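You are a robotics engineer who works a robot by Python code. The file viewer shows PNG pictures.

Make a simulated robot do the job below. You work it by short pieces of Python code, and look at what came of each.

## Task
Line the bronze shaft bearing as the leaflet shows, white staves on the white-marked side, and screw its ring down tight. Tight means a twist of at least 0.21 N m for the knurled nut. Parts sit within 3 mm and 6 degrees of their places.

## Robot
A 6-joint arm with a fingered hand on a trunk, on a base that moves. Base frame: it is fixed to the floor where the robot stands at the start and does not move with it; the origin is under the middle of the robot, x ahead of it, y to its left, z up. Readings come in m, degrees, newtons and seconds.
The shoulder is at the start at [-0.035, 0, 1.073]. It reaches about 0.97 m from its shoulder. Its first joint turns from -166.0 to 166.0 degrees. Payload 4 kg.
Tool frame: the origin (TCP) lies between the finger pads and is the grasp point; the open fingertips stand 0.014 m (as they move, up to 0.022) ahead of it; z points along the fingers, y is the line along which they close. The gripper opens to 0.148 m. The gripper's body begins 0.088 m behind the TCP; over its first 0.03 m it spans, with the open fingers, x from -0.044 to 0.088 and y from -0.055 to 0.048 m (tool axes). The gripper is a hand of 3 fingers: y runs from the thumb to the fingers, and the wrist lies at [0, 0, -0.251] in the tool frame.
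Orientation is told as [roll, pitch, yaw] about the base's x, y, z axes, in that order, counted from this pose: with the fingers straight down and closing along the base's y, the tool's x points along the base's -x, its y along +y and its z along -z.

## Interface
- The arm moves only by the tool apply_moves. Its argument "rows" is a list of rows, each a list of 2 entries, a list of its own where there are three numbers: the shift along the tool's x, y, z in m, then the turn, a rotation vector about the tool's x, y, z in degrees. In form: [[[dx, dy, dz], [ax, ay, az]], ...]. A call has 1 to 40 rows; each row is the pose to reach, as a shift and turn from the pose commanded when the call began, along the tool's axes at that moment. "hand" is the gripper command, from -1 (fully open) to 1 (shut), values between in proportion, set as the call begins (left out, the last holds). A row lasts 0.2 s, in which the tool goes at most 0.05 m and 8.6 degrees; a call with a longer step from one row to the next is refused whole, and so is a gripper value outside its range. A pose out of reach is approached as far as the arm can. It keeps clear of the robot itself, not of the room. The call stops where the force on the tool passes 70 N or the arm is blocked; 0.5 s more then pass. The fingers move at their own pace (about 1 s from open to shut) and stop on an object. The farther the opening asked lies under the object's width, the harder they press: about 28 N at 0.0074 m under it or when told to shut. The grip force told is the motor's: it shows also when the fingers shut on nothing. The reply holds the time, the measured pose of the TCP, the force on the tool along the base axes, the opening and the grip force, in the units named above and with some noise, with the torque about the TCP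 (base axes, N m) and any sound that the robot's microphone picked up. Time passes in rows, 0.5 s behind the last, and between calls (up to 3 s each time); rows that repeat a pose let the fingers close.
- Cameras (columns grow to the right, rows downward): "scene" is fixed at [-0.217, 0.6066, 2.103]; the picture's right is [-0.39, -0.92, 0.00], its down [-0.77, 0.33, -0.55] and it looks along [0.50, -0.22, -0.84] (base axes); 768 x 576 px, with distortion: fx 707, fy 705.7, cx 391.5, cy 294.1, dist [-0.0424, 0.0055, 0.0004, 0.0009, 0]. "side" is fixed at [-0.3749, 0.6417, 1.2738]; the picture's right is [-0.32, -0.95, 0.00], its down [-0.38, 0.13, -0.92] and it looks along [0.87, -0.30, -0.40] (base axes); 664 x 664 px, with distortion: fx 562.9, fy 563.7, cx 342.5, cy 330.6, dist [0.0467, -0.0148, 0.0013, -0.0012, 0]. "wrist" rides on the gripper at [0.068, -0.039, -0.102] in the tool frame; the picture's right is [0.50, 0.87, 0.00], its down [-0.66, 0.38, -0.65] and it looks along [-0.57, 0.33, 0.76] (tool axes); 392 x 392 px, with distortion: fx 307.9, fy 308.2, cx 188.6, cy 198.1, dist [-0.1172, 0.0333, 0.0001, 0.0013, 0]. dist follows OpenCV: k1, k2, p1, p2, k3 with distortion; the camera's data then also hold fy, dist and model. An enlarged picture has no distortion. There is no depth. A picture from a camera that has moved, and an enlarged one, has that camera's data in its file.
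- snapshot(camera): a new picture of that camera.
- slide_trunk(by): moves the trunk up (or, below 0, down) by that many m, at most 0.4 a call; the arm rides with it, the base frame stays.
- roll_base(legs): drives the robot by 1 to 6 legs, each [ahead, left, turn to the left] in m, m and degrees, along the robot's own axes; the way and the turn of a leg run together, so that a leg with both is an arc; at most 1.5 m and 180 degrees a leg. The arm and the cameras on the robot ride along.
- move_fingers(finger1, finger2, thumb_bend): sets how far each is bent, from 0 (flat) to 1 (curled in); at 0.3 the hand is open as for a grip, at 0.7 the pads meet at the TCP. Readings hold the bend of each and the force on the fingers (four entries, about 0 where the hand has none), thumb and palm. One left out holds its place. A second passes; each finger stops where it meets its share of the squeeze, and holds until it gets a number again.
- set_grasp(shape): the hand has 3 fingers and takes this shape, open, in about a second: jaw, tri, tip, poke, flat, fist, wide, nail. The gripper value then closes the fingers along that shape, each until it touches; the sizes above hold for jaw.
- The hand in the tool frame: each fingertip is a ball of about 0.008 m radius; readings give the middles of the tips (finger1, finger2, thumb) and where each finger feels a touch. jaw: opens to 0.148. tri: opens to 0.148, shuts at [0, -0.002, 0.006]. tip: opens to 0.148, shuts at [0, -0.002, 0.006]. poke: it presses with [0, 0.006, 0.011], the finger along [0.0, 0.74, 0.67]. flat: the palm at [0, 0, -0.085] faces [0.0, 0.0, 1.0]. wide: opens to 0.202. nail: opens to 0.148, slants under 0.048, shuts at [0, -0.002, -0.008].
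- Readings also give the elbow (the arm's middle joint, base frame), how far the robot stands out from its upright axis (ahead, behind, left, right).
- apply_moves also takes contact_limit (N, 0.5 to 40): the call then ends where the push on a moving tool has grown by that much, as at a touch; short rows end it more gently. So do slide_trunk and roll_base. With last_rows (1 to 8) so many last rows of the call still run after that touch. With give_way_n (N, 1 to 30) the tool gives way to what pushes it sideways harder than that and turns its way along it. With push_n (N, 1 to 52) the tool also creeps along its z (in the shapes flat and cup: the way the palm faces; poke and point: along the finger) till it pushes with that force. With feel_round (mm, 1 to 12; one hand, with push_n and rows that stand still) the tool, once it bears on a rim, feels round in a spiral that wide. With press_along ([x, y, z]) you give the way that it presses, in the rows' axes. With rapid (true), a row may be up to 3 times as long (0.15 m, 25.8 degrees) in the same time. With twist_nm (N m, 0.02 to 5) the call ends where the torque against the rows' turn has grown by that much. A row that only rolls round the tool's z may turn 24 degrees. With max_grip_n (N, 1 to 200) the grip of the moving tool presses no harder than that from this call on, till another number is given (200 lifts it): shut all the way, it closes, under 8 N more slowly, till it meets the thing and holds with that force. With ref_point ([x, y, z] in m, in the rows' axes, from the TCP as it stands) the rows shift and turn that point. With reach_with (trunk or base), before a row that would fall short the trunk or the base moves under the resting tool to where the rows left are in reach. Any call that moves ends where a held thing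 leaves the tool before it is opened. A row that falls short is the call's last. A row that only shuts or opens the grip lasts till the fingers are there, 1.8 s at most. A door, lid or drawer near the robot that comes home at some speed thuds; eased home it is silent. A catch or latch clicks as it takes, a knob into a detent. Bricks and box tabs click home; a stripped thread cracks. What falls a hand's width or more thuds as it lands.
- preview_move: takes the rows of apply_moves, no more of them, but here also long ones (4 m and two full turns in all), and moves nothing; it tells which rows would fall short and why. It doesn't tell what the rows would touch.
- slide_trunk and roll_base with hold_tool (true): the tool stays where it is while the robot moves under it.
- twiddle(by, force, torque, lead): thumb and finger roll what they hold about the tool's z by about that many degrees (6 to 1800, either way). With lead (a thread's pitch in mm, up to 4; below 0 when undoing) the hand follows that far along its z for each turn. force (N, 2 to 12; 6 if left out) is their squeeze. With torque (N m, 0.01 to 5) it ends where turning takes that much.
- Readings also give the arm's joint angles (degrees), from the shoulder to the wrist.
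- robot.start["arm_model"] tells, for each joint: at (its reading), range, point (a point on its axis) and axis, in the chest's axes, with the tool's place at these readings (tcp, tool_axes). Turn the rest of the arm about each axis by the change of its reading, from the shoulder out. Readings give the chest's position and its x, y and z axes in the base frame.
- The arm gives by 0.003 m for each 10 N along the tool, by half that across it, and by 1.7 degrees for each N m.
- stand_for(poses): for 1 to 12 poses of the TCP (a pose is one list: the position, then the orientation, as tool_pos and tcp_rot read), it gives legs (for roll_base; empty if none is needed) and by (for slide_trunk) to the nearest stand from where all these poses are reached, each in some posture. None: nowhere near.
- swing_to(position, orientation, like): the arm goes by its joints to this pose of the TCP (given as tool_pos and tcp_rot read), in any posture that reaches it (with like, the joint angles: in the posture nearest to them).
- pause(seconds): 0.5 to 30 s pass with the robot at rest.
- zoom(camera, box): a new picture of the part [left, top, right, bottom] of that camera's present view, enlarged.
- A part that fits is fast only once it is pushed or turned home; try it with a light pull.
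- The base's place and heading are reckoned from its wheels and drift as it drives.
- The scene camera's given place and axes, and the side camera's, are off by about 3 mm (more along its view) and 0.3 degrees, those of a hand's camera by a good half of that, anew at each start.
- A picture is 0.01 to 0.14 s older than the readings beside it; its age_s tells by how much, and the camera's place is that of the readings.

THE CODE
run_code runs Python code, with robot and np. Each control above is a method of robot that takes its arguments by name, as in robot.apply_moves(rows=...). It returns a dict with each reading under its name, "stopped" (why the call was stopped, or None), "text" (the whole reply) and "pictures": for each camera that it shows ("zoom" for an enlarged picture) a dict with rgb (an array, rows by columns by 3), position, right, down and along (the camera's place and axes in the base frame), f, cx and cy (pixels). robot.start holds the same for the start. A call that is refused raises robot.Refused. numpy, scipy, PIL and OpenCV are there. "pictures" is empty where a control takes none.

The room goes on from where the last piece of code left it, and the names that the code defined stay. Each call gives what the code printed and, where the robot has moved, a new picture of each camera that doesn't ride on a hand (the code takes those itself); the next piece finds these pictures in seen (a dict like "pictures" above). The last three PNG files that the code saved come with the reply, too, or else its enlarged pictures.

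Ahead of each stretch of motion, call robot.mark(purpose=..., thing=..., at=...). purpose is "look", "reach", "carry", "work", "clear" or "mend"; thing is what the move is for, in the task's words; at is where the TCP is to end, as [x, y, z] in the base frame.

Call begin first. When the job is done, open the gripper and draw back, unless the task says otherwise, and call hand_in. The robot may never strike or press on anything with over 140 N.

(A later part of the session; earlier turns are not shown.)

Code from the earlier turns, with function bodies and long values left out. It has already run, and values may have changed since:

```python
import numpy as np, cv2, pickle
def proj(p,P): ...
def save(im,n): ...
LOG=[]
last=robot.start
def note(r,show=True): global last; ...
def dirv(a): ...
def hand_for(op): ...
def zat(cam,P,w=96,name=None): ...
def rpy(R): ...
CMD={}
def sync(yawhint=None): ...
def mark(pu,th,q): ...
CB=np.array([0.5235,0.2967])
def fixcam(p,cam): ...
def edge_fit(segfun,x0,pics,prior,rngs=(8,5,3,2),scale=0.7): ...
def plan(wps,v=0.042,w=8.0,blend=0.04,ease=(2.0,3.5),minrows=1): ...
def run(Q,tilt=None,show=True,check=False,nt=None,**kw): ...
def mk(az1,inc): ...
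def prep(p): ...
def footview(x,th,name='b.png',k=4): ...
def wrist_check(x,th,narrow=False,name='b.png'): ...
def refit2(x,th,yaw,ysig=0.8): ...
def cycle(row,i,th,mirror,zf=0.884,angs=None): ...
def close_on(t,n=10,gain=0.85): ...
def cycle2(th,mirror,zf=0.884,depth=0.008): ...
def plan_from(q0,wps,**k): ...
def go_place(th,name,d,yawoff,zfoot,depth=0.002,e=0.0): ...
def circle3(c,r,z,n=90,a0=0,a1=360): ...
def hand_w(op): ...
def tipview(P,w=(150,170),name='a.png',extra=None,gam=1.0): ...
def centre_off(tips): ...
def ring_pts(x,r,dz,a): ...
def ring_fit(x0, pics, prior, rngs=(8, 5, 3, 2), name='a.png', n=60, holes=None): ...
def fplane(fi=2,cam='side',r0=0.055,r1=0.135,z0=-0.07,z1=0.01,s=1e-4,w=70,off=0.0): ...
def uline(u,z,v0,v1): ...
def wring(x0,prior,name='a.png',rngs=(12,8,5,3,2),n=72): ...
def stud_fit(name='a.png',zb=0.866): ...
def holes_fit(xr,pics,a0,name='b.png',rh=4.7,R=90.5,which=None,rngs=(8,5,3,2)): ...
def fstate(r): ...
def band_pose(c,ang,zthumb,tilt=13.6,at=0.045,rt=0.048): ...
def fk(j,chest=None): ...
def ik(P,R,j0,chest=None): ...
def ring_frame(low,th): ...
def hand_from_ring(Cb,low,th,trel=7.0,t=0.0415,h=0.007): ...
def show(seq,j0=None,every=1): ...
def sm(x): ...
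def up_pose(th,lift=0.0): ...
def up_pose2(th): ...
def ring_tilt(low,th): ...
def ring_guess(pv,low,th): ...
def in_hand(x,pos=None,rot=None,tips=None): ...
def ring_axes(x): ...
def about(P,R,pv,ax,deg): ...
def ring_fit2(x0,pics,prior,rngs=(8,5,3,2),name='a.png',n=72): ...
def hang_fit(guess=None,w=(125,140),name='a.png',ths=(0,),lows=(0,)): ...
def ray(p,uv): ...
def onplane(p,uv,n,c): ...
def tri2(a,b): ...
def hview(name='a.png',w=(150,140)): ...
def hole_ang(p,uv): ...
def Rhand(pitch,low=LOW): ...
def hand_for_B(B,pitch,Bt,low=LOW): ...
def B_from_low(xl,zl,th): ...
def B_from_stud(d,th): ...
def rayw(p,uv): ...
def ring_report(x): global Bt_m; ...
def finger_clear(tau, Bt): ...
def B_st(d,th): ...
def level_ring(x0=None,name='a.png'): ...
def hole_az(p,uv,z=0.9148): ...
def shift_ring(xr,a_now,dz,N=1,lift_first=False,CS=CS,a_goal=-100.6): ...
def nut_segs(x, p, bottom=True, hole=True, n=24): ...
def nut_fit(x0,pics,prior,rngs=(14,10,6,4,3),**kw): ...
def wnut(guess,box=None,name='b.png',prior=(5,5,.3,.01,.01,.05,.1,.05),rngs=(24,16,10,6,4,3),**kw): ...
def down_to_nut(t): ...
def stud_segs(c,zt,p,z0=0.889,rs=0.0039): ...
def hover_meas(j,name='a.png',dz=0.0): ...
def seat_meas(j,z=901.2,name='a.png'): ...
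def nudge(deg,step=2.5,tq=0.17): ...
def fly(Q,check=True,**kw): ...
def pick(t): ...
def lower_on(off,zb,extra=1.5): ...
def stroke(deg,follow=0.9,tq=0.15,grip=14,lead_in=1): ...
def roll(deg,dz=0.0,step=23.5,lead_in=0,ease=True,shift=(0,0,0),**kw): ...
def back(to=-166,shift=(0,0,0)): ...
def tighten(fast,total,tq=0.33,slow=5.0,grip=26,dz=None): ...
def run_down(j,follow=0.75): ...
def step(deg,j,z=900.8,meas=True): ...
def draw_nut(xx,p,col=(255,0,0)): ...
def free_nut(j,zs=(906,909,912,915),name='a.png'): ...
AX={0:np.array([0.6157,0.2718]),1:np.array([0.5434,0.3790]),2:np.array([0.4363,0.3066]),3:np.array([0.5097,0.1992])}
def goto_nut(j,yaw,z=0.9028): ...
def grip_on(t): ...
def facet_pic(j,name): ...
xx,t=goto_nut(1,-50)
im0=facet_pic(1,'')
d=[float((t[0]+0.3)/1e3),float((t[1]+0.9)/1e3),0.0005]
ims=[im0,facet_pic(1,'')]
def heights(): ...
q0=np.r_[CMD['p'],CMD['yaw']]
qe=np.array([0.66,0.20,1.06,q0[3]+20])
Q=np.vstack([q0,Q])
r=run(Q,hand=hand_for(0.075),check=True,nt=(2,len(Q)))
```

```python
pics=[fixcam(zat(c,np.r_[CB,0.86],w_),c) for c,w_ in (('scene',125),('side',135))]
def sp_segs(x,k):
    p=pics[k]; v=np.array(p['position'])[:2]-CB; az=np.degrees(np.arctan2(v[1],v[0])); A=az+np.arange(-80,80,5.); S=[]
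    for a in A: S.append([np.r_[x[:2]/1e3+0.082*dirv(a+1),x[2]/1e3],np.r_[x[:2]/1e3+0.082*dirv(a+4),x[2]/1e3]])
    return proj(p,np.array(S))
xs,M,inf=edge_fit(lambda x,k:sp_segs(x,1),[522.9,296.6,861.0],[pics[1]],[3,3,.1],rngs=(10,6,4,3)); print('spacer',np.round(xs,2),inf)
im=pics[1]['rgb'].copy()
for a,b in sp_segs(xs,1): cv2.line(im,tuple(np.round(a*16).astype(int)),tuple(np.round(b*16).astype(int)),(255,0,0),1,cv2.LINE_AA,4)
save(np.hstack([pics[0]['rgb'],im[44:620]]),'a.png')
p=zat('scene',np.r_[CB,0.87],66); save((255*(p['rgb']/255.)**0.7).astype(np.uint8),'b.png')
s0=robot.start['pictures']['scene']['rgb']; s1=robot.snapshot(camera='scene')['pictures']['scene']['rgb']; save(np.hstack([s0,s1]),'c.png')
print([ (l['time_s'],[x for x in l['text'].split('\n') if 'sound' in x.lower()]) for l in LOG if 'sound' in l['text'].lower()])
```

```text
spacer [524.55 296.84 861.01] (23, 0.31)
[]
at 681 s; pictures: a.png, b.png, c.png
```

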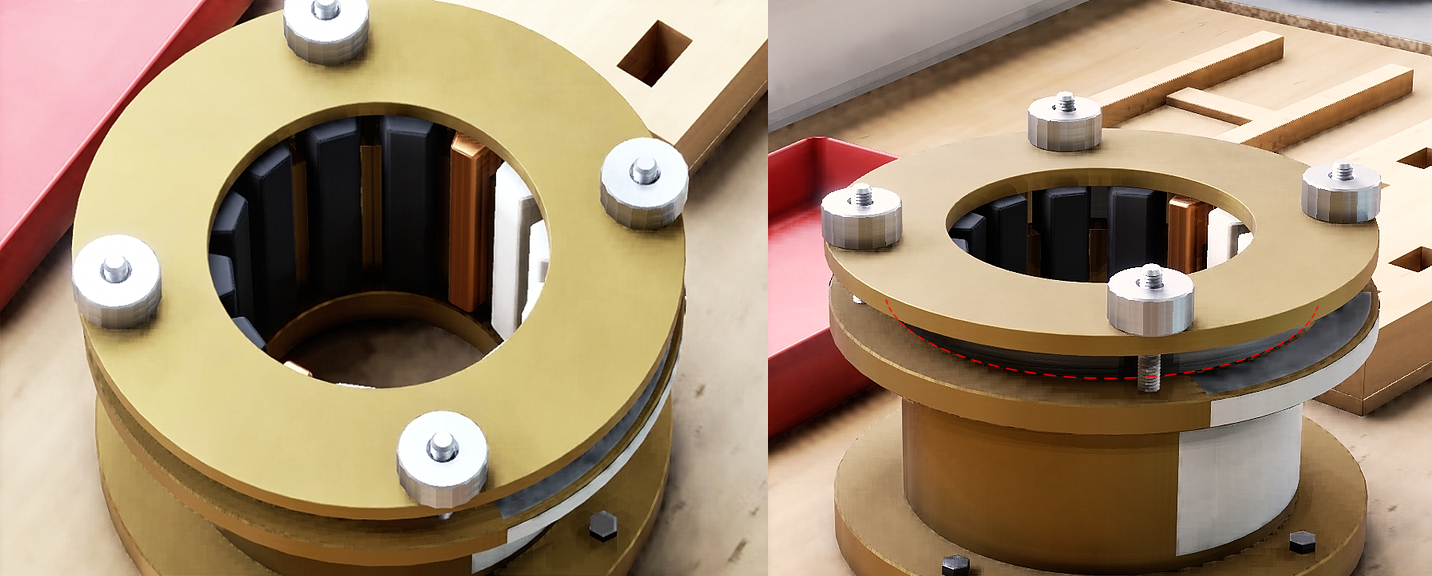

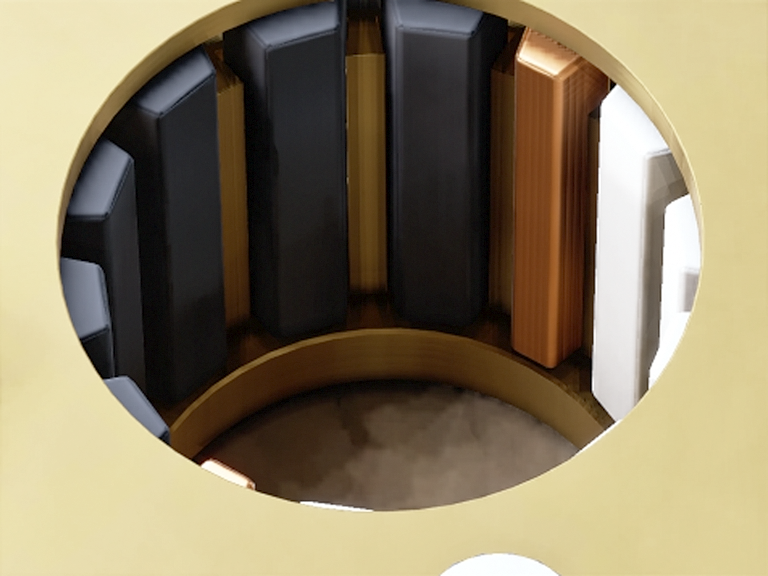

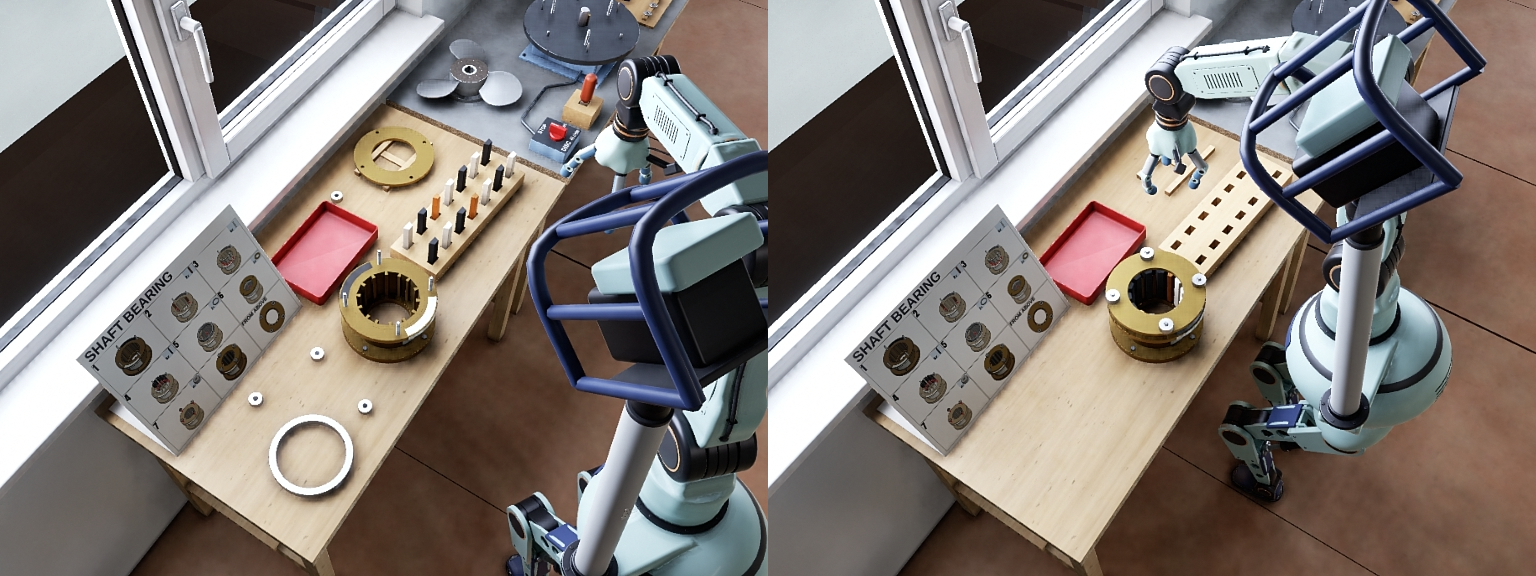

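Request:
hand_in()

```text
Handed in.
```

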